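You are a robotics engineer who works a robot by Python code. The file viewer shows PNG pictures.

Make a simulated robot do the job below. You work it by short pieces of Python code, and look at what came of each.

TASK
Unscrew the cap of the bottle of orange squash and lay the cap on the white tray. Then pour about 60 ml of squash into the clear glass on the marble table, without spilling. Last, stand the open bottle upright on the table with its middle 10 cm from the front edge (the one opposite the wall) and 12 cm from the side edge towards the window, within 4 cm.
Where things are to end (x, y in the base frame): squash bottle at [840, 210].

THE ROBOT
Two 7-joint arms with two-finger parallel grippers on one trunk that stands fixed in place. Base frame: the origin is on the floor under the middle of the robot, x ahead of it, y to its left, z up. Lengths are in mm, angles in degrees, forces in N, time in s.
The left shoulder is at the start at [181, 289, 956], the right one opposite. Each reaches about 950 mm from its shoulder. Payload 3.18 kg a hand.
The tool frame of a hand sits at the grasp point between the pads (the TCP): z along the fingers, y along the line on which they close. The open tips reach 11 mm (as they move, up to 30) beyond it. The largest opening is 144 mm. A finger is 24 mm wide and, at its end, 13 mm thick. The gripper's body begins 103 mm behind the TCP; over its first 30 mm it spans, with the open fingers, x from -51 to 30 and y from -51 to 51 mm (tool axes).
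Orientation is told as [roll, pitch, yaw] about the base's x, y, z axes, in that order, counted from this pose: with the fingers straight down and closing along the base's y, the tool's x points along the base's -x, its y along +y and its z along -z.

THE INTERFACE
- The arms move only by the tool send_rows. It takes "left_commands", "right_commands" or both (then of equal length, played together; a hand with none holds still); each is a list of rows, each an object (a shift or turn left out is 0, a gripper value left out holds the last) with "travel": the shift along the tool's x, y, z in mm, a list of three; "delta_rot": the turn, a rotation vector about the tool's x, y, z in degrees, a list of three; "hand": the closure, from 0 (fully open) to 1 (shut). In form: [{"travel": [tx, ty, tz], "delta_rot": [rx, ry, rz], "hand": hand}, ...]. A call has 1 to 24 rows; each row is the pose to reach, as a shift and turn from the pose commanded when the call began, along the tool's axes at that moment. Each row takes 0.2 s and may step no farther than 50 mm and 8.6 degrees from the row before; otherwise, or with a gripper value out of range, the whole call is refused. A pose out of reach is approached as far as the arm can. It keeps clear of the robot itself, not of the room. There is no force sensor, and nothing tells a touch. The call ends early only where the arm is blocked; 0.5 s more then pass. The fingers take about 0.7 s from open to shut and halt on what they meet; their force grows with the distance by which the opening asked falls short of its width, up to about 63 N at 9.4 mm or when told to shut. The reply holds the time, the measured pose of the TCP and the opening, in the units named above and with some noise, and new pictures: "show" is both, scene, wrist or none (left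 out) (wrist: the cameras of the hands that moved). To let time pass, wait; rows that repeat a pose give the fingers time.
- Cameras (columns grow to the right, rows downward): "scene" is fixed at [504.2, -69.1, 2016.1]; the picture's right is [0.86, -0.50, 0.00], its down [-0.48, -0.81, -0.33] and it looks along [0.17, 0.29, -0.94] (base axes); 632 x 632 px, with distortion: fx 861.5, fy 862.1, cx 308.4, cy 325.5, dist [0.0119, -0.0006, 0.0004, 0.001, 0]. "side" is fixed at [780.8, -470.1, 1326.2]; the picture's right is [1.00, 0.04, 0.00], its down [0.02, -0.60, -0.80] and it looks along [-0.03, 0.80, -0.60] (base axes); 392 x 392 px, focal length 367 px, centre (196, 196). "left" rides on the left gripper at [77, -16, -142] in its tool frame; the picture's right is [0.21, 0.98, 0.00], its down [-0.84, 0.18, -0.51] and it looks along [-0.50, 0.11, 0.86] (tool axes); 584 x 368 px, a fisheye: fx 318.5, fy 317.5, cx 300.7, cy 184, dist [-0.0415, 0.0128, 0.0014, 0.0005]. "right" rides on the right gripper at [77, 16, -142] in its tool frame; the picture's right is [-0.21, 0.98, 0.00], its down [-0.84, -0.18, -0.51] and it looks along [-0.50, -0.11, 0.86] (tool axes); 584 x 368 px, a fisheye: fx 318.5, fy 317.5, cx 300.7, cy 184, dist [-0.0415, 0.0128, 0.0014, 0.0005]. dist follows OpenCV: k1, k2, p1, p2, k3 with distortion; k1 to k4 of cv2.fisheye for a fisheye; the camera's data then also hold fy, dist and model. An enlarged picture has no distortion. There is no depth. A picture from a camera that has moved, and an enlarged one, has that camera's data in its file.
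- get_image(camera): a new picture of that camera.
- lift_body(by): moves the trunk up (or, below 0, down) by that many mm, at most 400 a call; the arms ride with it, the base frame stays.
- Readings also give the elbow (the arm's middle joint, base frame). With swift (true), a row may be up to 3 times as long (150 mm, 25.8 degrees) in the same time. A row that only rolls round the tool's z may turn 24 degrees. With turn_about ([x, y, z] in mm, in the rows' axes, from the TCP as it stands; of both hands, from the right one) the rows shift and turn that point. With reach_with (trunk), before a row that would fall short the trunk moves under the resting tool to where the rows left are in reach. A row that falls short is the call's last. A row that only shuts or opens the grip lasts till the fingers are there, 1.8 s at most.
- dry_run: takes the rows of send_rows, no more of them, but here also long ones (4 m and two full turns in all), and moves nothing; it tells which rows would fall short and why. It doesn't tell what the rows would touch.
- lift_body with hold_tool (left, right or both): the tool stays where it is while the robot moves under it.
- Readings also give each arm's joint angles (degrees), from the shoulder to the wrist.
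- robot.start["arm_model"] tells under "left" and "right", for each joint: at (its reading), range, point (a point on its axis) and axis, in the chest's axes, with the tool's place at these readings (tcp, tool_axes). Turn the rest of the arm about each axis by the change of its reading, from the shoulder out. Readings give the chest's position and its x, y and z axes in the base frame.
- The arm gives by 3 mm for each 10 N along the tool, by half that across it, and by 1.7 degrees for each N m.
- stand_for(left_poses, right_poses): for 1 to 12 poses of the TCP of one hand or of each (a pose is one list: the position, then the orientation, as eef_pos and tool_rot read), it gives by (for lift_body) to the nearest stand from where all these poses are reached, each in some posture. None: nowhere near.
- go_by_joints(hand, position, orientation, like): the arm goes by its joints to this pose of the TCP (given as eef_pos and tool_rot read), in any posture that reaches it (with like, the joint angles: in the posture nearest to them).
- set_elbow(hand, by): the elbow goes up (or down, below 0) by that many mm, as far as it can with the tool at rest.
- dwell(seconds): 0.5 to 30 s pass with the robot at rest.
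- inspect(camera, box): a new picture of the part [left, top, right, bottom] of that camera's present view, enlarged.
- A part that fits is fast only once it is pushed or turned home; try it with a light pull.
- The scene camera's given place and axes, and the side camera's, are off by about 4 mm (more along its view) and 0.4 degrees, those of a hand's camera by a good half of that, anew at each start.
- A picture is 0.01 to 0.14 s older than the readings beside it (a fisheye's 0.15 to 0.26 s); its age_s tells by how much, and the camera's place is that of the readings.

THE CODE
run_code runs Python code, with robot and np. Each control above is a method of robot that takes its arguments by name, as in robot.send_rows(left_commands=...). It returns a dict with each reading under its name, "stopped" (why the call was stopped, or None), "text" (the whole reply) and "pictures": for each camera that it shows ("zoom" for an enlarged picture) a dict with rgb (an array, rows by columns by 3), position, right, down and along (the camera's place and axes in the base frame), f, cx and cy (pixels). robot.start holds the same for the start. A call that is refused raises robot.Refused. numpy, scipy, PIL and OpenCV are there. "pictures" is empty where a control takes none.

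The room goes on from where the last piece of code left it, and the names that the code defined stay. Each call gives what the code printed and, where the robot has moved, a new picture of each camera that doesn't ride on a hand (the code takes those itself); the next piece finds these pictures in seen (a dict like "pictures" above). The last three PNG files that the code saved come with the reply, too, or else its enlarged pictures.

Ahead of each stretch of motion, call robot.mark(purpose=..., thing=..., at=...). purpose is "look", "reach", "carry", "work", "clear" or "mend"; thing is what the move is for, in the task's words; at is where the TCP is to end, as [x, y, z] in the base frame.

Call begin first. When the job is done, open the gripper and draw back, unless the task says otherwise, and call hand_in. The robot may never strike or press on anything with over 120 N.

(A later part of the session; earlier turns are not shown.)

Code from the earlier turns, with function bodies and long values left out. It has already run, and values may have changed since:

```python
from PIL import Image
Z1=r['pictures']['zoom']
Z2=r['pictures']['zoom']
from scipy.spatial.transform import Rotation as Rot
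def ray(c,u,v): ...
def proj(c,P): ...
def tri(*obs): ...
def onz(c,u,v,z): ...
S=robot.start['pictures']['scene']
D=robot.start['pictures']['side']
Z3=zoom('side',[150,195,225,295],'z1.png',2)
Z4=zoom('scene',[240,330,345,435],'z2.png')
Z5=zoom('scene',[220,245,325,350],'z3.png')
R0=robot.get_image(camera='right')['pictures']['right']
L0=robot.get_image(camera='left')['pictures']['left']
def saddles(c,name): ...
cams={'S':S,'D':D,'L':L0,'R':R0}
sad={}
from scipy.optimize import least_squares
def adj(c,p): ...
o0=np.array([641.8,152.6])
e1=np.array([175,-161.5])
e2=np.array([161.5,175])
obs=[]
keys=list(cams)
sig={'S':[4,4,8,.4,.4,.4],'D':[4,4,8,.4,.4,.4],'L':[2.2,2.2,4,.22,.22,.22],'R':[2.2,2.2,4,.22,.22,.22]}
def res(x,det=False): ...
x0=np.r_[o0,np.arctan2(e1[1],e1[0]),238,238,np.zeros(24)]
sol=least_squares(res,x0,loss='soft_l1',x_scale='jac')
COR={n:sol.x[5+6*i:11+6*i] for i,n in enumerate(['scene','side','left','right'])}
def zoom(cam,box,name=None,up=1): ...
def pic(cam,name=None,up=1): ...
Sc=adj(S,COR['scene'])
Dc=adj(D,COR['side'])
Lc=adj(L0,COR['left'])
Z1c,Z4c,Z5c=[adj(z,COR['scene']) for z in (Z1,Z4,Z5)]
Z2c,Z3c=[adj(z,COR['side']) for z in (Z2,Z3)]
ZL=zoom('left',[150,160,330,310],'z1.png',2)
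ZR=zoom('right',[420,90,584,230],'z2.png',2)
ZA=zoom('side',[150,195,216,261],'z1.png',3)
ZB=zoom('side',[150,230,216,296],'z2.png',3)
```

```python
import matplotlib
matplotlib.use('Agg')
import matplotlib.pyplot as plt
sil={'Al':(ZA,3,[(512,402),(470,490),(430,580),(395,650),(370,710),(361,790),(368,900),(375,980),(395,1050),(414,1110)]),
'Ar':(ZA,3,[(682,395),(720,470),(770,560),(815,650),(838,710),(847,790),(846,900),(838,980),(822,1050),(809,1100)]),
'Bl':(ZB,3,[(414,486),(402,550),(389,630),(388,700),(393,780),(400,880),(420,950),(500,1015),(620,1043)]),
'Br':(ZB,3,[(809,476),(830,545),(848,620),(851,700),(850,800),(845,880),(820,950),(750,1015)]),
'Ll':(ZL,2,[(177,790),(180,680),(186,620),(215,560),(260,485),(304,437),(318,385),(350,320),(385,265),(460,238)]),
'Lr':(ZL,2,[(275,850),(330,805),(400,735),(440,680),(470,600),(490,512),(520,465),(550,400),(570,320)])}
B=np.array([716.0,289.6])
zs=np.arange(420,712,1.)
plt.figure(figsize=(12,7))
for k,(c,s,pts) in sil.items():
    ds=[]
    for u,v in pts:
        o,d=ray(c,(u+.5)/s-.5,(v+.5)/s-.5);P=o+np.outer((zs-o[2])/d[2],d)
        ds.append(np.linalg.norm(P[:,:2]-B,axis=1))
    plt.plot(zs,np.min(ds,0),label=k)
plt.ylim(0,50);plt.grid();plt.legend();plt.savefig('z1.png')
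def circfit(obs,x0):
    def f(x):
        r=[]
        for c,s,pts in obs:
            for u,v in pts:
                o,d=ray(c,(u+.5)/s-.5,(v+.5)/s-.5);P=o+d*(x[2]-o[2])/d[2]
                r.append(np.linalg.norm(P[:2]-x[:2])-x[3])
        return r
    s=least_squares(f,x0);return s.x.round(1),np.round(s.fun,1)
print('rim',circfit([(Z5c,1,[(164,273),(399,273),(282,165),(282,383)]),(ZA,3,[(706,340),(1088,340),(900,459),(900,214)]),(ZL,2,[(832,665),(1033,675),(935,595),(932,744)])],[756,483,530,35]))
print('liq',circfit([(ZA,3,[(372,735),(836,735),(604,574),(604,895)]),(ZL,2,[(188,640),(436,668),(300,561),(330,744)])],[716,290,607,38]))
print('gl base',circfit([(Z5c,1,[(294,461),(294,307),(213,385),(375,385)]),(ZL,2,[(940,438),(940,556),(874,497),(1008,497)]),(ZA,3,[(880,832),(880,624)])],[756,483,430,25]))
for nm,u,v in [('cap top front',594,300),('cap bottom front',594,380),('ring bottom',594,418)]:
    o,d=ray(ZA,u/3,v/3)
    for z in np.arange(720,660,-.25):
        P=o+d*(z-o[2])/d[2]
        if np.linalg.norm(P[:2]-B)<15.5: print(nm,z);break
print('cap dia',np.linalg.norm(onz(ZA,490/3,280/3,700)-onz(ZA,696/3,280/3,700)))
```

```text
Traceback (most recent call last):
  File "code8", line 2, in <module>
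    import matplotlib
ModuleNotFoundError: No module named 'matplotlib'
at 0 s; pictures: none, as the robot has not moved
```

```python
sil={'Al':(ZA,3,[(512,402),(470,490),(430,580),(395,650),(370,710),(361,790),(368,900),(375,980),(395,1050),(414,1110)]),
'Ar':(ZA,3,[(682,395),(720,470),(770,560),(815,650),(838,710),(847,790),(846,900),(838,980),(822,1050),(809,1100)]),
'Bl':(ZB,3,[(414,486),(402,550),(389,630),(388,700),(393,780),(400,880),(420,950),(500,1015),(620,1043)]),
'Br':(ZB,3,[(809,476),(830,545),(848,620),(851,700),(850,800),(845,880),(820,950),(750,1015)]),
'Ll':(ZL,2,[(177,790),(180,680),(186,620),(215,560),(260,485),(304,437),(318,385),(350,320),(385,265),(460,238)]),
'Lr':(ZL,2,[(275,850),(330,805),(400,735),(440,680),(470,600),(490,512),(520,465),(550,400),(570,320)])}
B=np.array([716.0,289.6])
zs=np.arange(420,700,7.)
cols=[]
for k,(c,s,pts) in sil.items():
    ds=[]
    for u,v in pts:
        o,d=ray(c,(u+.5)/s-.5,(v+.5)/s-.5);P=o+np.outer((zs-o[2])/d[2],d)
        ds.append(np.linalg.norm(P[:,:2]-B,axis=1))
    cols.append(np.min(ds,0))
np.set_printoptions(suppress=True,linewidth=160)
print(list(sil));print(np.c_[zs,np.array(cols).T].round(1))
def circfit(obs,x0):
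    def f(x):
        r=[]
        for c,s,pts in obs:
            for u,v in pts:
                o,d=ray(c,(u+.5)/s-.5,(v+.5)/s-.5);P=o+d*(x[2]-o[2])/d[2]
                r.append(np.linalg.norm(P[:2]-x[:2])-x[3])
        return r
    s=least_squares(f,x0);return s.x.round(1),np.round(s.fun,1)
print('rim',circfit([(Z5c,1,[(164,273),(399,273),(282,165),(282,383)]),(ZA,3,[(706,340),(1088,340),(900,459),(900,214)]),(ZL,2,[(832,665),(1033,675),(935,595),(932,744)])],[756,483,530,35]))
print('liq',circfit([(ZA,3,[(372,735),(836,735),(604,574),(604,895)]),(ZL,2,[(188,640),(436,668),(300,561),(330,744)])],[716,290,607,38]))
print('gl base',circfit([(Z5c,1,[(294,461),(294,307),(213,385),(375,385)]),(ZL,2,[(940,438),(940,556),(874,497),(1008,497)]),(ZA,3,[(880,832),(880,624)])],[756,483,430,25]))
for nm,u,v in [('cap top front',594,300),('cap bottom front',594,380),('ring bottom',594,418)]:
    o,d=ray(ZA,u/3,v/3)
    for z in np.arange(720,660,-.25):
        P=o+d*(z-o[2])/d[2]
        if np.linalg.norm(P[:2]-B)<15.5: print(nm,z);break
print('cap dia',np.linalg.norm(onz(ZA,490/3,280/3,700)-onz(ZA,696/3,280/3,700)))
```

```text
['Al', 'Ar', 'Bl', 'Br', 'Ll', 'Lr']
[[420.  104.4 103.3  34.5  36.1  33.1  36.2]
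 [427.   98.1  97.   39.6  38.9  37.2  38. ]
 [434.   91.9  90.7  40.2  40.   39.9  40.3]
 [441.   85.7  84.6  41.   39.5  41.4  40.7]
 [448.   79.7  78.5  40.   39.7  40.9  39.2]
 [455.   73.7  72.4  39.9  40.8  40.   38.4]
 [462.   67.8  66.6  40.7  39.9  39.7  38.4]
 [469.   62.1  60.8  40.   39.5  40.2  39.2]
 [476.   56.6  55.3  40.   40.   41.5  40.7]
 [483.   51.4  50.1  39.5  39.3  40.9  38.9]
 [490.   46.6  45.2  39.   38.9  39.1  37.3]
 [497.   42.2  40.8  37.8  37.   38.2  36.5]
 [504.   38.6  37.1  36.4  35.9  38.2  36.7]
 [511.   35.7  34.3  35.8  34.4  36.5  35.6]
 [518.   34.   32.7  34.   32.7  34.6  33.6]
 [525.   33.5  32.3  33.5  32.3  33.7  32.7]
 [532.   34.4  33.3  34.3  33.3  34.   32.9]
 [539.   36.1  34.7  36.4  35.5  35.4  34.3]
 [546.   36.8  36.   39.4  38.8  37.8  36.7]
 [553.   38.7  37.1  43.3  42.8  38.4  40. ]
 [560.   39.1  38.   47.8  47.4  38.5  38.1]
 [567.   39.7  38.5  52.8  52.5  39.7  36.9]
 [574.   39.2  38.5  58.   57.9  41.9  37. ]
 [581.   39.9  39.9  63.6  63.5  40.7  38.4]
 [588.   40.7  39.1  69.3  69.3  39.1  40.8]
 [595.   39.4  38.4  75.2  75.3  38.9  38.7]
 [602.   39.5  38.5  81.2  81.3  39.9  37.1]
 [609.   37.7  37.1  87.3  87.5  38.9  37. ]
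 [616.   35.   34.6  93.5  93.7  37.6  35.6]
 [623.   33.1  33.3  99.8 100.   35.7  32.8]
 [630.   29.6  30.3 106.1 106.3  32.3  31.7]
 [637.   27.2  27.3 112.4 112.6  30.9  32.6]
 [644.   26.6  26.3 118.8 119.   31.5  29.1]
 [651.   22.1  22.5 125.2 125.4  32.   23.9]
 [658.   20.   19.2 131.6 131.9  25.   21.1]
 [665.   18.9  19.  138.  138.3  19.8  21.6]
 [672.   14.1  14.3 144.5 144.8  17.8  15.3]
 [679.   13.3  13.2 151.  151.3  20.   12.1]
 [686.   17.   16.6 157.5 157.8  25.4  15. ]
 [693.   23.1  22.7 164.  164.3  32.5  21.7]]
rim (array([757. , 482.5, 531.2,  36.3]), array([ 1.1, -1.3, -1.4,  1.2,  0.1, -0.1,  1.1, -1.3, -1.3,  1.5, -1.7,  2.2]))
liq (array([716.7, 287.9, 609.8,  36.9]), array([ 0.7, -0.9, -0.6,  0.6, -0.7,  0.4, -0.5,  1.1]))
gl base (array([758.7, 483.4, 429.4,  28.4]), array([-1. , -1.9, -0. , -3.9,  0.2,  4.6, -1.5, -0.2,  3.5,  0.3]))
cap top front 708.75
cap bottom front 693.25
ring bottom 685.75
cap dia 31.027246091137382
at 0 s; pictures: none, as the robot has not moved
```

```python
ZT=425.
prof_z=np.array([425,428,434,485,495,505,515,525,535,545,555,565,600,608,616,630,651,672,679,706.5])
prof_r=np.array([33,37,39.2,39.2,38,36,33.8,32.8,33.8,36,38,39,39,37.5,35,30,22,14.2,12.6,12.6])
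def mkvox(wall=0.7,rn=10.8):
    g=np.arange(-39.5,40,1.);hz=np.arange(427.5,706.5,1.)
    X,Y,Zz=np.meshgrid(g,g,hz,indexing='ij')
    r=np.interp(Zz,prof_z,prof_r)-wall; r=np.where(Zz>679,rn,r)
    m=X**2+Y**2<r**2
    return X[m],Zz[m]
VX,VZ=mkvox()
V0=(VZ<608.5).sum()/1000;print('cap',len(VX)/1000,'V0',V0)
def hold(t,rn=10.8,head=0):
    t=np.radians(t);h=VZ*np.cos(t)-VX*np.sin(t);return (h<706.5*np.cos(t)-rn*np.sin(t)+head).sum()/1000
for t in range(60,86,1): print(t,round(V0-hold(t),1),round(V0-hold(t,head=3),1))
# arm model
AM=robot.start['arm_model']
def fk(h,q,chest):
    m=AM[h];T=np.eye(4);pts=[];axs=[]
    for i in range(7):
        a=np.array(m['axis'][i]);a=a/np.linalg.norm(a);p=np.array(m['point'][i])
        pts.append(T[:3,:3]@p+T[:3,3]);axs.append(T[:3,:3]@a)
        R=Rot.from_rotvec(a*np.radians(q[i]-m['at'][i])).as_matrix()
        M=np.eye(4);M[:3,:3]=R;M[:3,3]=p-R@p;T=T@M
    cp,cR=chest
    p=cp+cR@(T[:3,:3]@m['tcp']+T[:3,3]);R=cR@T[:3,:3]@np.array(m['tool_axes']).T
    return p,R,np.array(pts)@cR.T+cp,np.array(axs)@cR.T
def chest_of(r): return np.array(r['chest position']),np.array(r['chest axes']).T
CH=chest_of(robot.start)
R00=np.diag([-1.,1,-1])
def rpy2R(e): return Rot.from_euler('xyz',e,degrees=True).as_matrix()@R00
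def R2rpy(R): return Rot.from_matrix(R@R00).as_euler('xyz',degrees=True)
for h in('left','right'):
    p,R,pts,_=fk(h,robot.start[h+'_joint angles'],CH);print(p.round(1),R2rpy(R).round(1));print(pts.round(0))
```

```text
cap 930.112 V0 777.244
60 -145.2 -148.0
61 -144.5 -147.7
62 -143.6 -147.3
63 -142.2 -146.8
64 -140.4 -146.0
65 -137.7 -144.8
66 -134.2 -142.9
67 -130.0 -140.1
68 -125.0 -136.4
69 -119.1 -132.0
70 -112.4 -126.7
71 -104.6 -120.4
72 -95.5 -113.0
73 -85.5 -104.5
74 -74.2 -94.8
75 -61.7 -83.8
76 -47.9 -71.2
77 -32.9 -58.1
78 -13.5 -42.8
79 11.2 -22.8
80 42.0 2.9
81 79.0 35.6
82 120.2 74.1
83 164.2 116.0
84 209.9 160.4
85 257.0 206.6
[376.8 429.7 866.3] [-0.1  0.   0.1]
[[ 180.  217.  957.]
 [ 180.  290.  957.]
 [ 138.  366. 1024.]
 [  69.  549. 1189.]
 [ 178.  524. 1180.]
 [ 377.  430. 1117.]
 [ 377.  430. 1062.]]
[494.6 -15.3 905.5] [ 0.1  0.  -0.1]
[[ 181. -214.  957.]
 [ 181. -287.  957.]
 [ 276. -315. 1002.]
 [ 505. -350. 1113.]
 [ 520. -242. 1137.]
 [ 495.  -16. 1156.]
 [ 495.  -16. 1101.]]
at 0 s; pictures: none, as the robot has not moved
```

```python
def Rz(a): return Rot.from_euler('z',a,degrees=True).as_matrix()
def Ry(a): return Rot.from_euler('y',a,degrees=True).as_matrix()
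def Rx(a): return Rot.from_euler('x',a,degrees=True).as_matrix()
def side(yaw,pitch,camup=False):
    R=Rz(yaw)@Ry(-(90-pitch))@R00
    return R@Rz(180) if camup else R
def tiltR(phi,t): return Rot.from_rotvec(np.radians(t)*np.array([-np.sin(np.radians(phi)),np.cos(np.radians(phi)),0])).as_matrix()
def pose(p,R): return [float(x) for x in p]+[float(x) for x in R2rpy(R)]
G=np.array([757,482.7,531.])
def pourpose(Rg,phi,t,inset=10,above=20,gz=525):
    u=np.array([np.cos(np.radians(phi)),np.sin(np.radians(phi)),0]);T=tiltR(phi,t)
    lip=G-inset*u+[0,0,above]
    return lip-T@(12*u+[0,0,706.5-gz]),T@Rg
for name,pl in [('R hold',[pose([716,290,525],side(45,20))]),('R cap on tray',[pose([745,385,450],side(50,35))]),('R place',[pose([825,197,525],side(38,20))])]:
    print(name,robot.stand_for(right_poses=pl)['text'])
for pitch in (0,15):
  for phi in (80,95,110):
    for rel in (-90,-60,-40):
        p,R=pourpose(side(phi+rel,pitch),phi,82)
        print(pitch,phi,rel,p.round(),robot.stand_for(right_poses=[pose(p,R)])['text'][:100])
for c in [(166,338),(203,236),(342,270),(312,372)]: print(onz(Sc,*c,443))
```

```text
R hold by: 0.0
R cap on tray by: None
R place by: 0.0
0 80 -90 [724. 294. 538.] by: None
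0 80 -60 [724. 294. 538.] by: None
0 80 -40 [724. 294. 538.] by: None
0 95 -90 [774. 292. 538.] by: None
0 95 -60 [774. 292. 538.] by: None
0 95 -40 [774. 292. 538.] by: None
0 110 -90 [822. 303. 538.] by: None
0 110 -60 [822. 303. 538.] by: None
0 110 -40 [822. 303. 538.] by: None
15 80 -90 [724. 294. 538.] by: None
15 80 -60 [724. 294. 538.] by: None
15 80 -40 [724. 294. 538.] by: None
15 95 -90 [774. 292. 538.] by: None
15 95 -60 [774. 292. 538.] by: None
15 95 -40 [774. 292. 538.] by: None
15 110 -90 [822. 303. 538.] by: None
15 110 -60 [822. 303. 538.] by: None
15 110 -40 [822. 303. 538.] by: None
[554.3 526.4 443. ]
[717.4 681.5 443. ]
[920.1 477.6 443. ]
[762.  326.3 443. ]
at 0 s; pictures: scene, side
```

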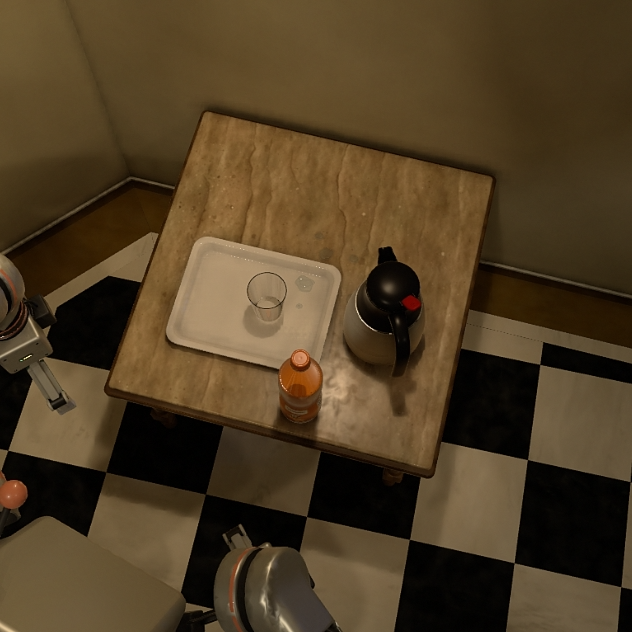

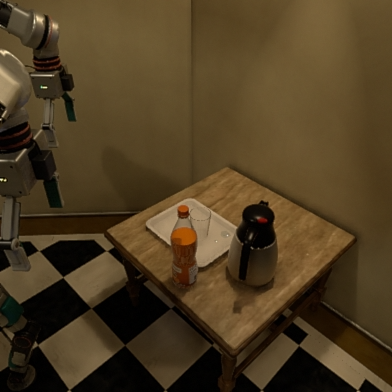

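```python
def ikstep(h,q,p,R,chest=None,it=30):
    chest=chest or CH;q=np.array(q,float);rg=np.array(AM[h]['range'])
    for _ in range(it):
        pc,Rc_,pts,axs=fk(h,q,chest)
        e=np.r_[p-pc,300*Rot.from_matrix(R@Rc_.T).as_rotvec()]
        if np.linalg.norm(e)<0.05: break
        J=np.vstack([np.cross(axs,pc-pts).T,300*axs.T])
        w=np.clip(np.minimum(q-rg[:,0],rg[:,1]-q)/25,0.05,1)
        dq=w*(J.T@np.linalg.solve((J*w)@J.T+100*np.eye(6),e))
        q=np.clip(q+np.degrees(dq),rg[:,0],rg[:,1])
    return q,np.linalg.norm(e)
def sim(h,q,path,every=4):
    for i,(p,R,*_) in enumerate(path):
        q,e=ikstep(h,q,p,R)
        if i%every==every-1 or i==len(path)-1: print(h,i,np.round(p),q.round(),round(e,1),fk(h,q,CH)[2][3].round())
    return q
def ease(n,a=0.3):
    t=np.arange(1,n+1)/n;v=1/(1-a)
    return np.where(t<a,v*t*t/(2*a),np.where(t>1-a,1-v*(1-t)**2/(2*a),v*(t-a/2)))
def bez(P,s):
    P=[np.array(p,float) for p in P]
    while len(P)>1: P=[a+(b-a)*s for a,b in zip(P,P[1:])]
    return P[0]
def bezu(P,ss):
    t=np.linspace(0,1,200);Q=np.array([bez(P,x) for x in t]);L=np.r_[0,np.cumsum(np.linalg.norm(np.diff(Q,axis=0),axis=1))]
    return [bez(P,np.interp(s*L[-1],L,t)) for s in ss]
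def slerp(A,B_,s): return Rot.from_rotvec(s*Rot.from_matrix(B_@A.T).as_rotvec()).as_matrix()@A
st=robot.start
CMD={h:(np.array(st[h+'_eef_pos']),rpy2R(st[h+'_tool_rot'])) for h in('left','right')}
def rows(h,path,base=None):
    p0,R0_=base or CMD[h];out=[]
    for p,R,*g in path:
        d={'travel':[float(x) for x in R0_.T@(p-p0)],'delta_rot':[float(x) for x in np.degrees(Rot.from_matrix(R0_.T@R).as_rotvec())]}
        if g and g[0] is not None: d['hand']=float(g[0])
        out.append(d)
    return out
def steps(h,path):
    P=[CMD[h]]+[x[:2] for x in path]
    return max(np.linalg.norm(b[0]-a[0]) for a,b in zip(P,P[1:])),max(np.degrees(Rot.from_matrix(b[1]@a[1].T).magnitude()) for a,b in zip(P,P[1:]))
RG=side(48,15);PG=np.array([716.2,289.3,525.])
pre=PG-110*RG[:,2]
ss=ease(22,.25)
pathR=[(p,slerp(CMD['right'][1],RG,min(1,s*1.08))) for p,s in zip(bezu([CMD['right'][0],[540,60,680],PG-220*RG[:,2],pre],ss),ss)]
print(steps('right',pathR))
qR=sim('right',st['right_joint angles'],pathR+[(PG,RG)])
print(robot.dry_run(right_commands=rows('right',pathR+[(PG,RG)]))['text'])
for yaw in (0,-90,-160):
    pathL=[(p,Rz(yaw*s)@R00) for p,s in zip(bezu([CMD['left'][0],[716,290,880],[716,290,790]],ss),ss)]
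    print(yaw,steps('left',pathL));qL=sim('left',st['left_joint angles'],pathL+[(np.array([716,290,725.]),pathL[-1][1])],8)
    print(robot.dry_run(left_commands=rows('left',pathL))['text'])
```

```text
(np.float64(27.899707993583817), np.float64(5.7088241751286555))
right 3 [503.  -3. 867.] [ 152.   15.  -84.  115. -108.  109. -118.] 0.0 [ 513. -351. 1095.]
right 7 [524.  35. 771.] [ 145.   13.  -95.  128. -134.   93. -104.] 0.0 [ 531. -340. 1046.]
right 11 [553.  84. 675.] [ 162.  -11. -132.  128. -164.   63.  -50.] 26.3 [ 491. -197. 1128.]
right 15 [594. 147. 593.] [ 154.  -23. -147.  119. -164.   87.  -25.] 321.9 [ 491. -129. 1066.]
right 19 [639. 203. 556.] [ 141.  -23. -147.  101. -164.   89.  -27.] 400.2 [ 508. -129.  990.]
right 22 [716. 289. 525.] [ 121.  -23. -147.   66. -164.   63.  -31.] 387.1 [ 501. -129.  880.]
right hand would fall short: row 12, 13, 14, 15, 16, 17, 18, 19, 20, 21, 22, 23 (row 12: joint 5 at its end (1 is at the shoulder); short by 12.0 mm and 2.0 degrees; the last pose is in reach with the trunk moved by -50.0 mm; with reach_with the robot looks for a place from which the rows are in reach)
0 (np.float64(23.939908699119545), np.float64(0.22360677504513013))
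left 7 [494. 381. 867.] [ 40. 137.   8. 128. 156. -80.  56.] 0.0 [ 214.  534. 1226.]
left 15 [669. 309. 843.] [  3. 146.  35.  98. 155. -83.  59.] 0.0 [ 392.  477. 1189.]
left 22 [716. 290. 725.] [-18. 147.  44.  91. 140. -77.  62.] 0.0 [ 461.  470. 1105.]
every row is in reach
-90 (np.float64(23.939908699119545), np.float64(5.454545454545471))
left 7 [494. 381. 867.] [ 38. 131.  13. 128. 154. -87.  34.] 0.0 [ 220.  561. 1199.]
left 15 [669. 309. 843.] [ -2. 142.  43.  98. 151. -90.  -6.] 0.0 [ 399.  499. 1161.]
left 22 [716. 290. 725.] [-21. 144.  50.  91. 137. -81. -24.] 0.0 [ 462.  483. 1086.]
every row is in reach
-160 (np.float64(23.939908699119545), np.float64(9.696969696969715))
left 7 [494. 381. 867.] [ 36. 126.  18. 128. 153. -92.  17.] 0.0 [ 227.  579. 1175.]
left 15 [669. 309. 843.] [ -8. 137.  53.  98. 148. -97. -56.] 0.0 [ 407.  518. 1131.]
left 22 [716. 290. 725.] [-29. 140.  62.  91. 133. -91. -88.] 0.0 [ 463.  502. 1048.]
every row is in reach
at 0 s; pictures: scene, side
```

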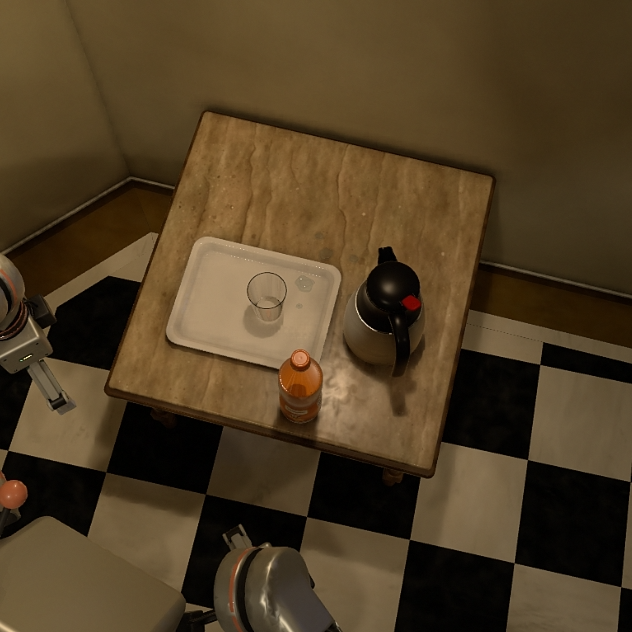

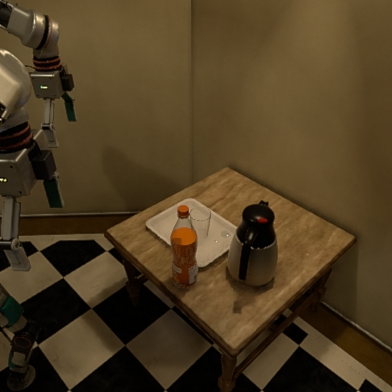

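```python
rng=np.random.default_rng(0)
def iks(h,p,R,n=40,q0=None,marg=8):
    rg=np.array(AM[h]['range']);out=[]
    for i in range(n):
        q=rng.uniform(rg[:,0]+10,rg[:,1]-10)
        if q0 is not None and i<n//2: q=np.clip(np.array(q0)+rng.normal(0,35,7),rg[:,0]+5,rg[:,1]-5)
        q,e=ikstep(h,q,p,R,it=60)
        if e<0.5 and np.minimum(q-rg[:,0],rg[:,1]-q).min()>marg: out.append(q)
    if q0 is not None: out.sort(key=lambda q:np.abs(q-q0).sum())
    return out
import time
t0=time.time()
q0=np.array(st['right_joint angles'])
for yaw,pitch,cu in [(48,15,False),(48,15,True),(60,25,False),(40,25,False),(48,30,False)]:
    print(yaw,pitch,cu)
    for q in iks('right',PG,side(yaw,pitch,cu),30,q0)[:5]: print('  ',q.round(),fk('right',q,CH)[2][3].round())
print(time.time()-t0)
```

```text
48 15 False
   [ 81. -13. -82.  52. 129.  22. -94.] [ 413. -178.  697.]
48 15 True
60 25 False
40 25 False
48 30 False
   [ 94. -13. -93.  56.  13. -34.  72.] [ 460. -175.  751.]
5.364522457122803
at 0 s; pictures: none, as the robot has not moved
```

```python
def mkfast(h):
    m=AM[h];A=np.array(m['axis']);A/=np.linalg.norm(A,axis=1)[:,None];P=np.array(m['point']);at=np.array(m['at'])
    K=np.array([[[0,-a[2],a[1]],[a[2],0,-a[0]],[-a[1],a[0],0]] for a in A]);K2=K@K;tcp=np.array(m['tcp']);TA=np.array(m['tool_axes']).T
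    def f(Q,chest):
        Q=np.atleast_2d(Q);n=len(Q);th=np.radians(Q-at)
        R=np.tile(chest[1],(n,1,1));t=np.tile(chest[0],(n,1));pts=np.zeros((n,7,3));axs=np.zeros((n,7,3))
        for i in range(7):
            pts[:,i]=R@P[i]+t;axs[:,i]=R@A[i]
            Ri=np.eye(3)+np.sin(th[:,i])[:,None,None]*K[i]+(1-np.cos(th[:,i]))[:,None,None]*K2[i]
            R=R@Ri;t=pts[:,i]-R@P[i]
        return R@tcp+t,R@TA,pts,axs
    return f
FK={h:mkfast(h) for h in('left','right')}
def ikb(h,Q,p,R,chest=None,it=80,marg=3):
    chest=chest or CH;rg=np.array(AM[h]['range']);Q=Q.copy()
    for k in range(it):
        pc,Rc_,pts,axs=FK[h](Q,chest)
        e=np.c_[p-pc,300*Rot.from_matrix(R@Rc_.transpose(0,2,1)).as_rotvec()]
        J=np.concatenate([np.cross(axs,pc[:,None]-pts),300*axs],2).transpose(0,2,1)
        w=np.clip(np.minimum(Q-rg[:,0],rg[:,1]-Q)/25,0.05,1)
        Jw=J*w[:,None]
        dq=(Jw.transpose(0,2,1)@np.linalg.solve(Jw@J.transpose(0,2,1)+60*np.eye(6),e[...,None]))[...,0]
        dq=np.degrees(dq);dq/=np.maximum(1,np.abs(dq).max(1)/25)[:,None]
        Q=np.clip(Q+dq,rg[:,0]+marg,rg[:,1]-marg)
    return Q,np.linalg.norm(e,axis=1)
def iks(h,p,R,n=200,q0=None,chest=None):
    rg=np.array(AM[h]['range']);Q,e=ikb(h,rng.uniform(rg[:,0]+10,rg[:,1]-10,(n,7)),p,R,chest)
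    Q=Q[e<0.5]
    if q0 is not None: Q=Q[np.argsort(np.abs(Q-q0).sum(1))]
    return Q
for gz in (525,580):
  for yaw,pitch in [(30,15),(48,15),(65,15),(30,30),(48,30),(65,30),(48,45)]:
    for cu in (False,True):
        Q=iks('right',np.array([716,289.3,gz]),side(yaw,pitch,cu),150,q0)
        print(gz,yaw,pitch,cu,len(Q),*(Q[:1].round()),*(FK['right'](Q[:1],CH)[2][:,3].round() if len(Q) else []))
```

```text
525 30 15 False 0
525 30 15 True 0
525 48 15 False 36 [  78.  -13.  -75.   52.  131.   19. -103.] [ 399. -175.  686.]
525 48 15 True 36 [  71.  -16.  -61.   52.  -31.  -13. -122.] [ 367. -160.  669.]
525 65 15 False 89 [  92.  -11.  -94.   45. -128.   -9. -169.] [ 455. -190.  736.]
525 65 15 True 86 [  71.  -18.  -43.   45. -102.   24.  -85.] [ 376. -153.  679.]
525 30 30 False 0
525 30 30 True 0
525 48 30 False 39 [ 85. -14. -79.  56.  13. -34.  54.] [ 431. -172.  717.]
525 48 30 True 33 [  88.  -13.  -83.   56.   13.  -34. -121.] [ 441. -174.  727.]
525 65 30 False 81 [ 105.  -12. -110.   51. -147.    7. -136.] [ 493. -180.  801.]
525 65 30 True 79 [  91.  -11.  -81.   51. -130.   21.  -12.] [ 455. -186.  738.]
525 48 45 False 55 [ 110.  -20. -110.   50. -144.   37. -137.] [ 487. -135.  830.]
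525 48 45 True 60 [  96.  -18.  -85.   50. -161.   48.   22.] [ 460. -143.  771.]
580 30 15 False 50 [  76.  -19.  -74.   59.  126.   49. -116.] [ 382. -143.  689.]
580 30 15 True 39 [ 71. -20. -67.  59. -34. -45. -96.] [ 363. -136.  679.]
580 48 15 False 55 [  87.   -9.  -84.   64.  146.   30. -110.] [ 439. -201.  714.]
580 48 15 True 44 [ 85.  -9. -82.  64. -19. -29. -99.] [ 433. -200.  707.]
580 65 15 False 86 [  92.   -6.  -85.   58. -161.    4. -148.] [ 463. -219.  735.]
580 65 15 True 93 [  93.   -6.  -88.   58.  -12.   -4. -110.] [ 469. -219.  743.]
580 30 30 False 55 [  92.  -18.  -87.   61.  159.   63. -125.] [ 446. -144.  752.]
580 30 30 True 55 [ 88. -19. -82.  61.   9. -62. -96.] [ 433. -142.  737.]
580 48 30 False 44 [ 92. -11. -83.  66.  21. -43.  60.] [ 461. -189.  744.]
580 48 30 True 28 [  91.  -11.  -81.   66.   21.  -43. -122.] [ 457. -188.  739.]
580 65 30 False 99 [ 114.  -10. -112.   61. -154.   13. -124.] [ 516. -195.  845.]
580 65 30 True 76 [  96.   -8.  -82.   61. -140.   28.    1.] [ 478. -207.  761.]
580 48 45 False 59 [ 122.  -20. -118.   59. -136.   37. -128.] [ 508. -137.  897.]
580 48 45 True 64 [ 101.  -16.  -84.   59. -161.   56.   21.] [ 479. -157.  792.]
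at 0 s; pictures: none, as the robot has not moved
```

```python
def mkR(yaw,pitch,n=22,back=105,gz=525):
    RG=side(yaw,pitch);PG=np.array([716.2,289.3,gz]);pre=PG-back*RG[:,2];ss=ease(n,.25)
    return [(p,slerp(CMD['right'][1],RG,s)) for p,s in zip(bezu([CMD['right'][0],PG-260*RG[:,2]+[0,0,20],pre],ss),ss)]+[(PG-back/2*RG[:,2],RG),(PG,RG)]
for yaw,pitch in [(55,35),(65,30),(65,35),(75,30),(75,20),(60,30)]:
    pr=mkR(yaw,pitch);print(yaw,pitch,robot.dry_run(right_commands=rows('right',pr))['text'])
    sim('right',st['right_joint angles'],pr,6)
```

```text
55 35 right hand would fall short: row 18, 19, 20, 21, 22, 23, 24 (row 18: joint 5 at its end (1 is at the shoulder); short by 15.0 mm and 3.0 degrees; another posture of the arm reaches the last pose; with reach_with the robot looks for a place from which the rows are in reach)
right 5 [527.  26. 838.] [ 149.   12.  -87.  113. -112.  103. -121.] 0.0 [ 522. -335. 1078.]
right 11 [588. 109. 719.] [ 136.    8.  -99.  113. -141.   79. -118.] 0.0 [ 544. -307.  991.]
right 17 [650. 196. 611.] [ 125.    1. -114.   96. -164.   48. -109.] 18.2 [ 542. -265.  909.]
right 23 [716. 289. 525.] [ 101.  -13. -100.   54. -160.   28. -138.] 0.0 [ 482. -174.  783.]
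65 30 every row is in reach
right 5 [534.  17. 834.] [ 148.   15.  -87.  115. -113.  101. -122.] 0.0 [ 522. -352. 1070.]
right 11 [603.  89. 710.] [ 132.   15.  -99.  116. -142.   73. -124.] 0.0 [ 540. -352.  964.]
right 17 [664. 180. 601.] [ 112.   10. -103.   94. -163.   36. -130.] 0.0 [ 525. -323.  839.]
right 23 [716. 289. 525.] [ 107.  -13. -114.   51. -161.    6. -116.] 0.0 [ 496. -176.  810.]
65 35 right hand would fall short: row 24 (row 24: the arm would meet the robot's body; short by 8.0 mm and 0.0 degrees; another posture of the arm reaches the last pose; with reach_with the robot looks for a place from which the rows are in reach)
right 5 [536.  21. 839.] [ 149.   14.  -87.  113. -112.  102. -124.] 0.0 [ 522. -346. 1073.]
right 11 [607.  97. 720.] [ 134.   13.  -97.  112. -137.   75. -128.] 0.0 [ 542. -338.  974.]
right 17 [667. 186. 611.] [ 116.    8. -103.   92. -153.   40. -138.] 0.0 [ 532. -308.  858.]
right 23 [716. 289. 525.] [ 111.  -15. -118.   50. -127.    9. -145.] 0.0 [ 500. -163.  831.]
75 30 right hand would fall short: row 24 (row 24: the arm would meet the robot's body; short by 54.0 mm and 0.0 degrees; another posture of the arm reaches the last pose; with reach_with the robot looks for a place from which the rows are in reach)
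right 5 [543.  12. 836.] [ 148.   17.  -87.  114. -112.  100. -126.] 0.0 [ 521. -362. 1066.]
right 11 [623.  79. 712.] [ 129.   19.  -95.  113. -136.   68. -136.] 0.0 [ 534. -378.  947.]
right 17 [683. 172. 602.] [ 113.   12. -102.   87. -132.   23. -159.] 0.0 [ 525. -332.  845.]
right 23 [716. 289. 525.] [ 117.  -22. -144.   41. -112.  -20. -126.] 0.0 [ 496. -133.  855.]
75 20 right hand would fall short: row 24 (row 24: the arm would meet the robot's body; short by 9.0 mm and 0.0 degrees; another posture of the arm reaches the last pose; with reach_with the robot looks for a place from which the rows are in reach)
right 5 [539.   6. 829.] [ 147.   19.  -87.  118. -114.   99. -123.] 0.0 [ 520. -374. 1060.]
right 11 [617.  65. 694.] [ 125.   24.  -97.  118. -146.   63. -128.] 0.0 [ 524. -408.  923.]
right 17 [680. 161. 582.] [ 106.   15. -102.   86. -153.   11. -138.] 0.0 [ 507. -354.  806.]
right 23 [716. 289. 525.] [ 102.  -14. -113.   37. -149.  -21. -123.] 0.0 [ 480. -170.  783.]
60 30 right hand would fall short: row 16, 17, 18, 19, 20, 21, 22, 23, 24 (row 16: joint 5 at its end (1 is at the shoulder); short by 4.0 mm and 1.0 degrees; another posture of the arm reaches the last pose; with reach_with the robot looks for a place from which the rows are in reach)
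right 5 [529.  20. 834.] [ 149.   14.  -87.  115. -113.  102. -121.] 0.0 [ 522. -346. 1073.]
right 11 [593.  95. 709.] [ 134.   12. -100.  117. -145.   76. -118.] 0.0 [ 542. -336.  974.]
right 17 [655. 184. 601.] [ 103.   10.  -93.   96. -164.   48. -140.] 32.4 [ 503. -321.  787.]
right 23 [716. 289. 525.] [  89.  -11.  -80.   53. -152.   24. -172.] 0.0 [ 448. -186.  730.]
at 0 s; pictures: scene, side
```

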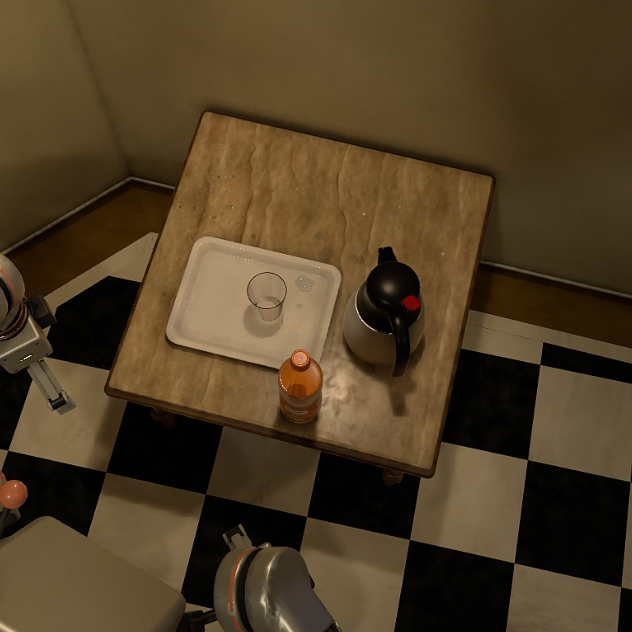

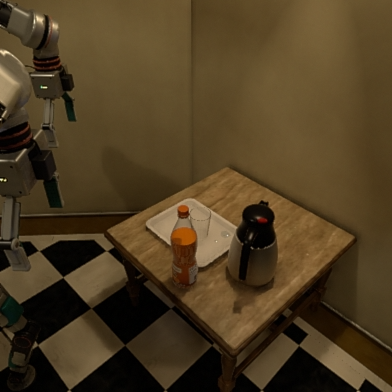

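```python
for yaw,pitch in [(60,35),(65,30),(68,27),(70,30),(72,22)]:
    pr=mkR(yaw,pitch,gz=582);print(yaw,pitch,robot.dry_run(right_commands=rows('right',pr))['text'])
    sim('right',st['right_joint angles'],pr,8)
qL0=np.array([-18,144,48,91,137,-80,60.])
for yaw,pitch in [(-30,15),(-15,15),(0,15),(15,15),(-15,30),(0,30)]:
    for cu in (False,True):
        Q=iks('left',PG,side(yaw,pitch,cu),150,qL0)
        print(yaw,pitch,cu,len(Q))
        for q in Q[:40:13]: print('     ',q.round(),FK['left'](q,CH)[2][0,3].round())
```

```text
60 35 every row is in reach
right 7 [557.  52. 820.] [ 147.   12.  -89.  113. -118.   96. -124.] 0.0 [ 528. -332. 1060.]
right 15 [642. 165. 693.] [ 127.    8. -101.  104. -150.   60. -129.] 0.0 [ 544. -309.  932.]
right 23 [716. 289. 582.] [ 113.  -11. -107.   62. -147.   25. -137.] 0.0 [ 514. -189.  844.]
65 30 every row is in reach
right 7 [560.  42. 814.] [ 145.   15.  -89.  115. -120.   93. -124.] 0.0 [ 528. -351. 1051.]
right 15 [648. 153. 683.] [ 123.   13. -100.  106. -153.   53. -131.] 0.0 [ 538. -340.  906.]
right 23 [716. 289. 582.] [ 112.   -9. -109.   61. -149.   14. -133.] 0.0 [ 514. -199.  838.]
68 27 every row is in reach
right 7 [563.  37. 810.] [ 144.   17.  -89.  117. -121.   92. -125.] 0.0 [ 527. -362. 1045.]
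right 15 [653. 145. 676.] [ 120.   16.  -99.  106. -153.   48. -133.] 0.0 [ 533. -357.  889.]
right 23 [716. 289. 582.] [ 111.   -9. -109.   59. -147.    7. -133.] 0.0 [ 513. -203.  831.]
70 30 right hand would fall short: row 24 (row 24: the arm would meet the robot's body; short by 16.0 mm and 0.0 degrees; another posture of the arm reaches the last pose; with reach_with the robot looks for a place from which the rows are in reach)
right 7 [567.  38. 815.] [ 145.   16.  -88.  115. -119.   93. -127.] 0.0 [ 527. -359. 1047.]
right 15 [659. 148. 683.] [ 121.   15.  -97.  103. -145.   48. -142.] 0.0 [ 534. -353.  894.]
right 23 [716. 289. 582.] [ 116.  -11. -116.   58. -117.    4. -154.] 0.0 [ 519. -191.  858.]
72 22 every row is in reach
right 7 [566.  29. 804.] [ 143.   19.  -89.  119. -122.   90. -125.] 0.0 [ 526. -378. 1036.]
right 15 [659. 135. 666.] [ 116.   20.  -98.  105. -154.   39. -136.] 0.0 [ 521. -380.  864.]
right 23 [716. 289. 582.] [ 109.   -8. -109.   56. -147.   -4. -132.] 0.0 [ 509. -206.  818.]
-30 15 False 121
      [-63. 129.  40.  98.  95.  58. -42.] [413. 560. 878.]
      [ 49. -20.  44.  98.  80. -89. -59.] [256. 186. 615.]
      [ 43.  48. -34.  98.  17.   1.  25.] [220. 549. 703.]
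      [ 47.  52. -41.  98.  83.   6. -40.] [234. 562. 720.]
-30 15 True 129
      [-52. 144.  16.  98. -37. -78.   5.] [478. 497. 915.]
      [ 43.  48. -33.  98. 149.  -1.  73.] [218. 548. 701.]
      [-52. 144.  16.  98.  98.  78. 141.] [478. 497. 915.]
      [ 45.  49. -36.  98.  70.   2. 152.] [225. 554. 709.]
-15 15 False 100
      [-61. 136.  35. 104. -23. -79. 166.] [446. 528. 876.]
      [ 36. -17.  26. 104.  67. -55. -57.] [183. 196. 604.]
      [ 30.   9.   2. 104.  54. -28. -32.] [145. 349. 598.]
      [  42.   44.  -36.  104.  131.   25. -102.] [212. 531. 684.]
-15 15 True 113
      [-56. 144.  24. 104. -16. -87.  -4.] [477. 494. 896.]
      [ 38.  41. -31. 104. 138.  21.  69.] [198. 515. 670.]
      [ 35. -15.  23. 104.  67. -52. 125.] [176. 211. 600.]
      [ 30.  19.  -6. 104.  38. -20. 168.] [149. 402. 611.]
0 15 False 72
      [ 31.  20. -17. 106. -27. -31.  61.] [157. 403. 610.]
      [ 28.   3.  -3. 106.  -2. -23.  16.] [137. 309. 595.]
      [ 54.  45. -56. 106. -30. -58. 111.] [261. 530. 693.]
      [  29.    6.   -5.  106.  161.   24. -168.] [138. 324. 596.]
0 15 True 97
      [ 33.  23. -20. 106. 133.  33.  51.] [164. 420. 616.]
      [ 31. -17.  15. 106.  40. -29. 139.] [152. 189. 607.]
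      [ 29.  -5.   4. 106.  18. -23. 169.] [138. 258. 595.]
      [ 68.  50. -76. 106. -25. -68. -56.] [309. 547. 732.]
15 15 False 65
      [ 33.  10. -19. 104. -42. -47.  76.] [164. 340. 595.]
      [ 30. -10.  -2. 104. -40. -27.  45.] [145. 227. 599.]
      [ 30. -20.   7. 104. -25. -19.  17.] [150. 169. 613.]
      [ 30. -20.   7. 104. -25. -19.  17.] [150. 169. 613.]
15 15 True 67
      [ 30.  -3.  -7. 104. 121.  33.  40.] [147. 264. 594.]
      [ 64.  40. -69. 104. 113.  88.  73.] [310. 500. 688.]
      [ 42.  26. -37. 104. -33. -65. -82.] [215. 431. 622.]
      [ 104.   36. -122.  104.   16. -111.  -16.] [449. 485. 805.]
-15 30 False 71
      [-61. 127.  49. 111. -12. -55. 136.] [411. 565. 889.]
      [ 38.  33. -18. 111.  26. -43.  29.] [196. 478. 644.]
      [ 37.  -9.  17. 111.  46. -65. -24.] [191. 239. 595.]
      [ 66.  57. -64. 111.  -1. -42.  86.] [290. 579. 763.]
-15 30 True 88
      [-63. 127.  51. 111. 139.  55. 105.] [406. 568. 884.]
      [-63. 127.  51. 111. -12. -55. -46.] [406. 568. 884.]
      [ 36.  -4.  12. 111.  45. -62. 162.] [182. 273. 592.]
      [  96.   59. -101.  111.  146.   48.   89.] [354. 586. 832.]
0 30 False 71
      [-59. 137.  45. 112.  10. -79. 150.] [454. 523. 890.]
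      [-63. 134.  50. 112. 144.  78. -79.] [440. 534. 875.]
      [ 58.  47. -54. 112.   2. -64.  92.] [279. 539. 709.]
      [ 67.  50. -65. 112.   2. -66. 101.] [306. 552. 736.]
0 30 True 80
      [-52. 144.  33. 112.  13. -82. -19.] [484. 490. 921.]
      [ 60.  48. -56. 112. 147.  64.  59.] [285. 542. 714.]
      [ 36. -20.  15. 112.  22. -55. 165.] [184. 176. 610.]
      [ 35. -17.  13. 112.  21. -54. 169.] [179. 191. 605.]
at 0 s; pictures: scene, side
```

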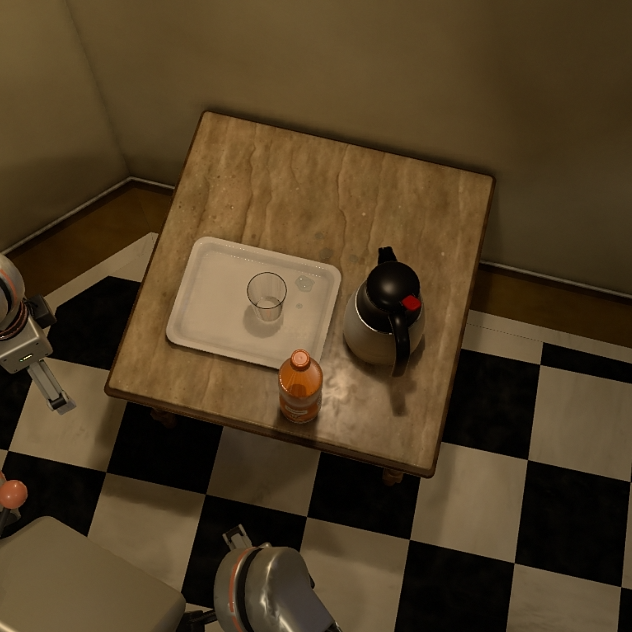

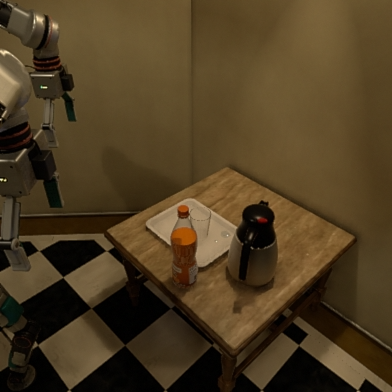

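```python
LAST={}
def go(left=None,right=None,show='none',dry=False,**kw):
    a={}
    n=max(len(x) for x in (left,right) if x)
    for h,pth in(('left',left),('right',right)):
        if pth:
            pth=list(pth)+[pth[-1]]*(n-len(pth));a[h+'_commands']=rows(h,pth)
    if dry:
        t=robot.dry_run(**a)['text'];print(t,[np.round(steps(h,p),1) for h,p in(('left',left),('right',right)) if p]);return t
    r=robot.send_rows(show=show,**a,**kw);LAST.update(r)
    for h,pth in(('left',left),('right',right)):
        if pth:
            CMD[h]=(np.array(pth[-1][0],float),pth[-1][1])
            dp=np.array(r[h+'_eef_pos'])-CMD[h][0];dr=np.degrees(Rot.from_matrix(rpy2R(r[h+'_tool_rot'])@CMD[h][1].T).as_rotvec())
            print(h,r[h+'_eef_pos'],'err',dp.round(1),dr.round(1),'w',r[h+'_gripper_width'],r[h+'_joint angles'])
    print('t',r['time'],'stopped',r['stopped'])
    if r['stopped'] or 'short' in r['text']: print(r['text'])
    return r
RG=side(63,32);PG=np.array([716.2,289.3,582.])
pr=mkR(63,32,gz=582)
go(right=pr,dry=True)
ss=ease(24,.25)
pathR=[(p,slerp(CMD['right'][1],RG,s)) for p,s in zip(bezu([CMD['right'][0],PG-260*RG[:,2]+[0,0,20],PG-105*RG[:,2]],ss),ss)]
s2=ease(24,.15)
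pathL=[(p,Rz(-170*s_)@R00,0.55*s) for p,s,s_ in zip(bezu([CMD['left'][0],[690,300,880],[716,289.5,790]],ss),ss,s2)]
t=go(pathL,pathR,dry=True)
if 'every row' in t:
    robot.mark(purpose='reach',thing='squash bottle (right hand) and its cap (left hand)',at=[float(x) for x in pathR[-1][0]])
    r=go(pathL,pathR)
    CH=chest_of(r);print(CH)
    L1=pic('left','z1.png',2);R1=pic('right','z2.png',2)
    print(proj(L1,[716,289.5,708.5])*2,proj(R1,[[716,289.5,608],[716,289.5,582],[716,289.5,425]])*2)
```

```text
every row is in reach [array([52.5,  5.1])]
every row is in reach [array([21.7,  8.3]), array([22. ,  4.6])]
left [713.8, 288.3, 789.1] err [-2.2 -1.2 -0.9] [-0.1  0.1  0. ] w 66.1 [-23.3, 140.3, 63.7, 89.8, 140.6, -98.5, -96.0]
right [676.6, 210.0, 639.4] err [0.8 0.  1.8] [0.  0.1 0.1] w 143.6 [114.3, 7.3, -100.6, 90.7, -158.4, 34.0, -136.2]
t 5.5 stopped None
(array([165.3,   1.1, 969.8]), array([[ 0.7633,  0.    ,  0.646 ],
       [ 0.    ,  1.    ,  0.    ],
       [-0.646 ,  0.    ,  0.7633]]))
[[599.45842296 237.06386328]] [[615.41488125 291.54534711]
 [603.87257508 230.51120694]
 [547.34306367 -53.57645901]]
at 5 s; pictures: scene, side, z1.png, z2.png
```

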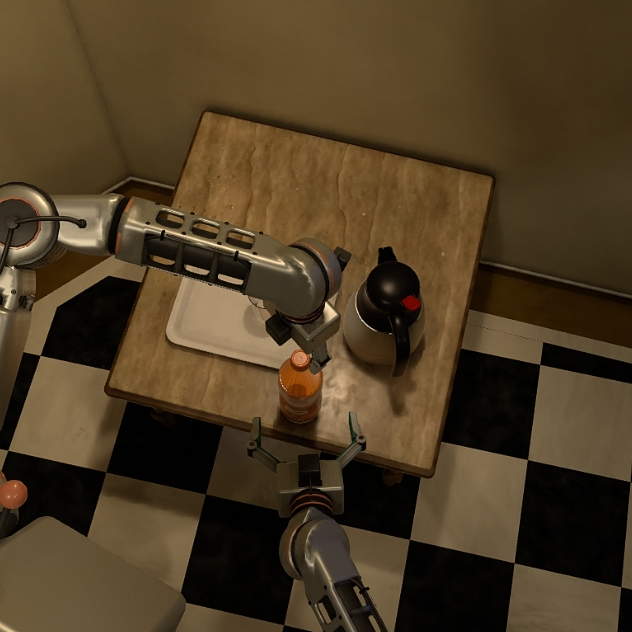

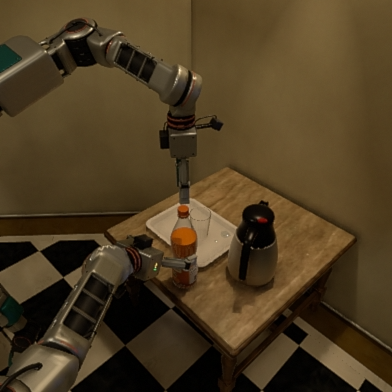

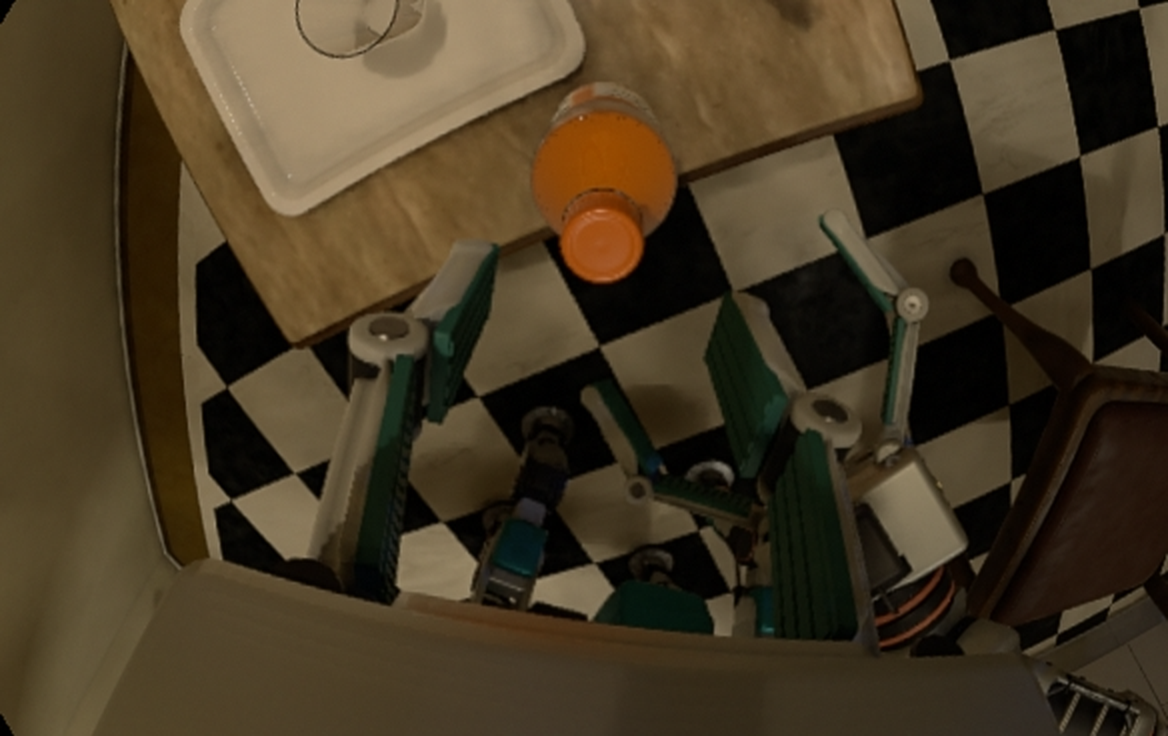

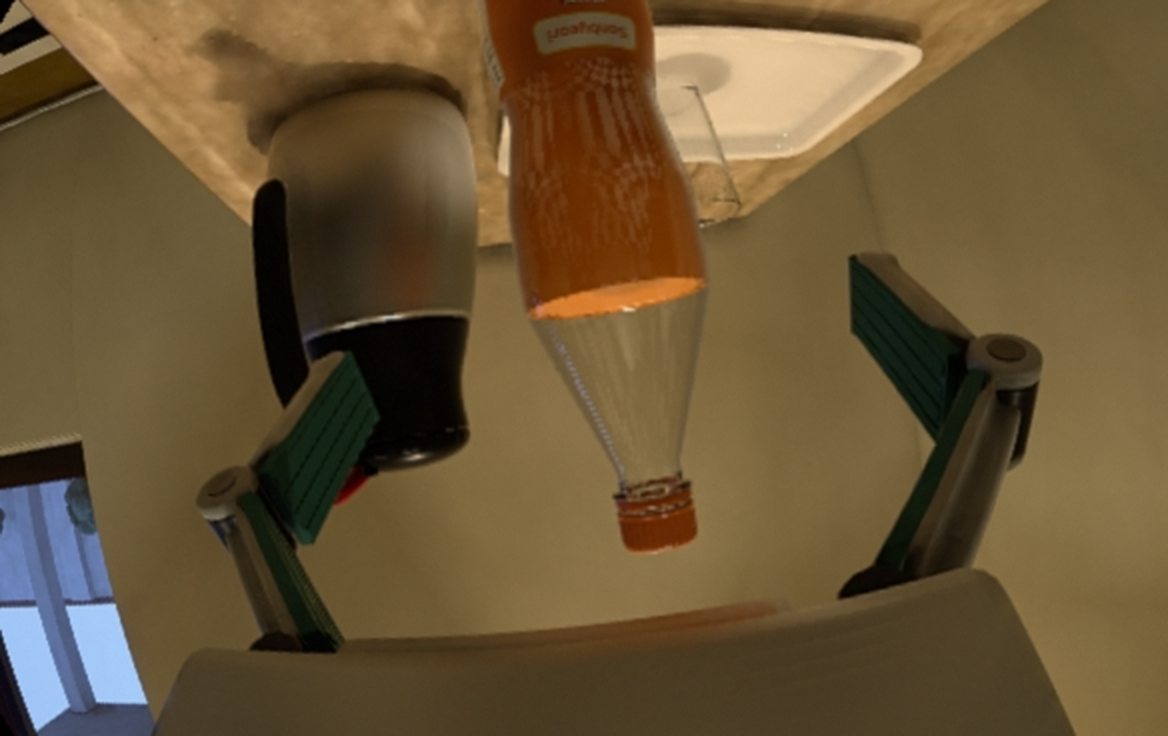

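```python
ZL2=zoom('left',[265,75,337,147],'z1.png')
ZR2=zoom('right',[235,130,385,280],'z2.png',2)
ZD2=zoom('side',[150,160,216,226],'z3.png',2)
print(ZL2['rgb'].shape,ZR2['rgb'].shape)
print(proj(ZL2,[716,289.5,708.5]),proj(ZR2,[[716,289.5,708.5],[716,289.5,608.5]])*2,proj(ZD2,[716,289.5,708.5])*2)
```

```text
(584, 584, 3) (584, 584, 3)
[[283.15172723 355.97640141]] [[ 727.46611615 1047.25046884]
 [ 560.40914078  134.28630797]] [[394.4967597  573.14945102]]
at 5 s; pictures: z1.png, z2.png, z3.png
```

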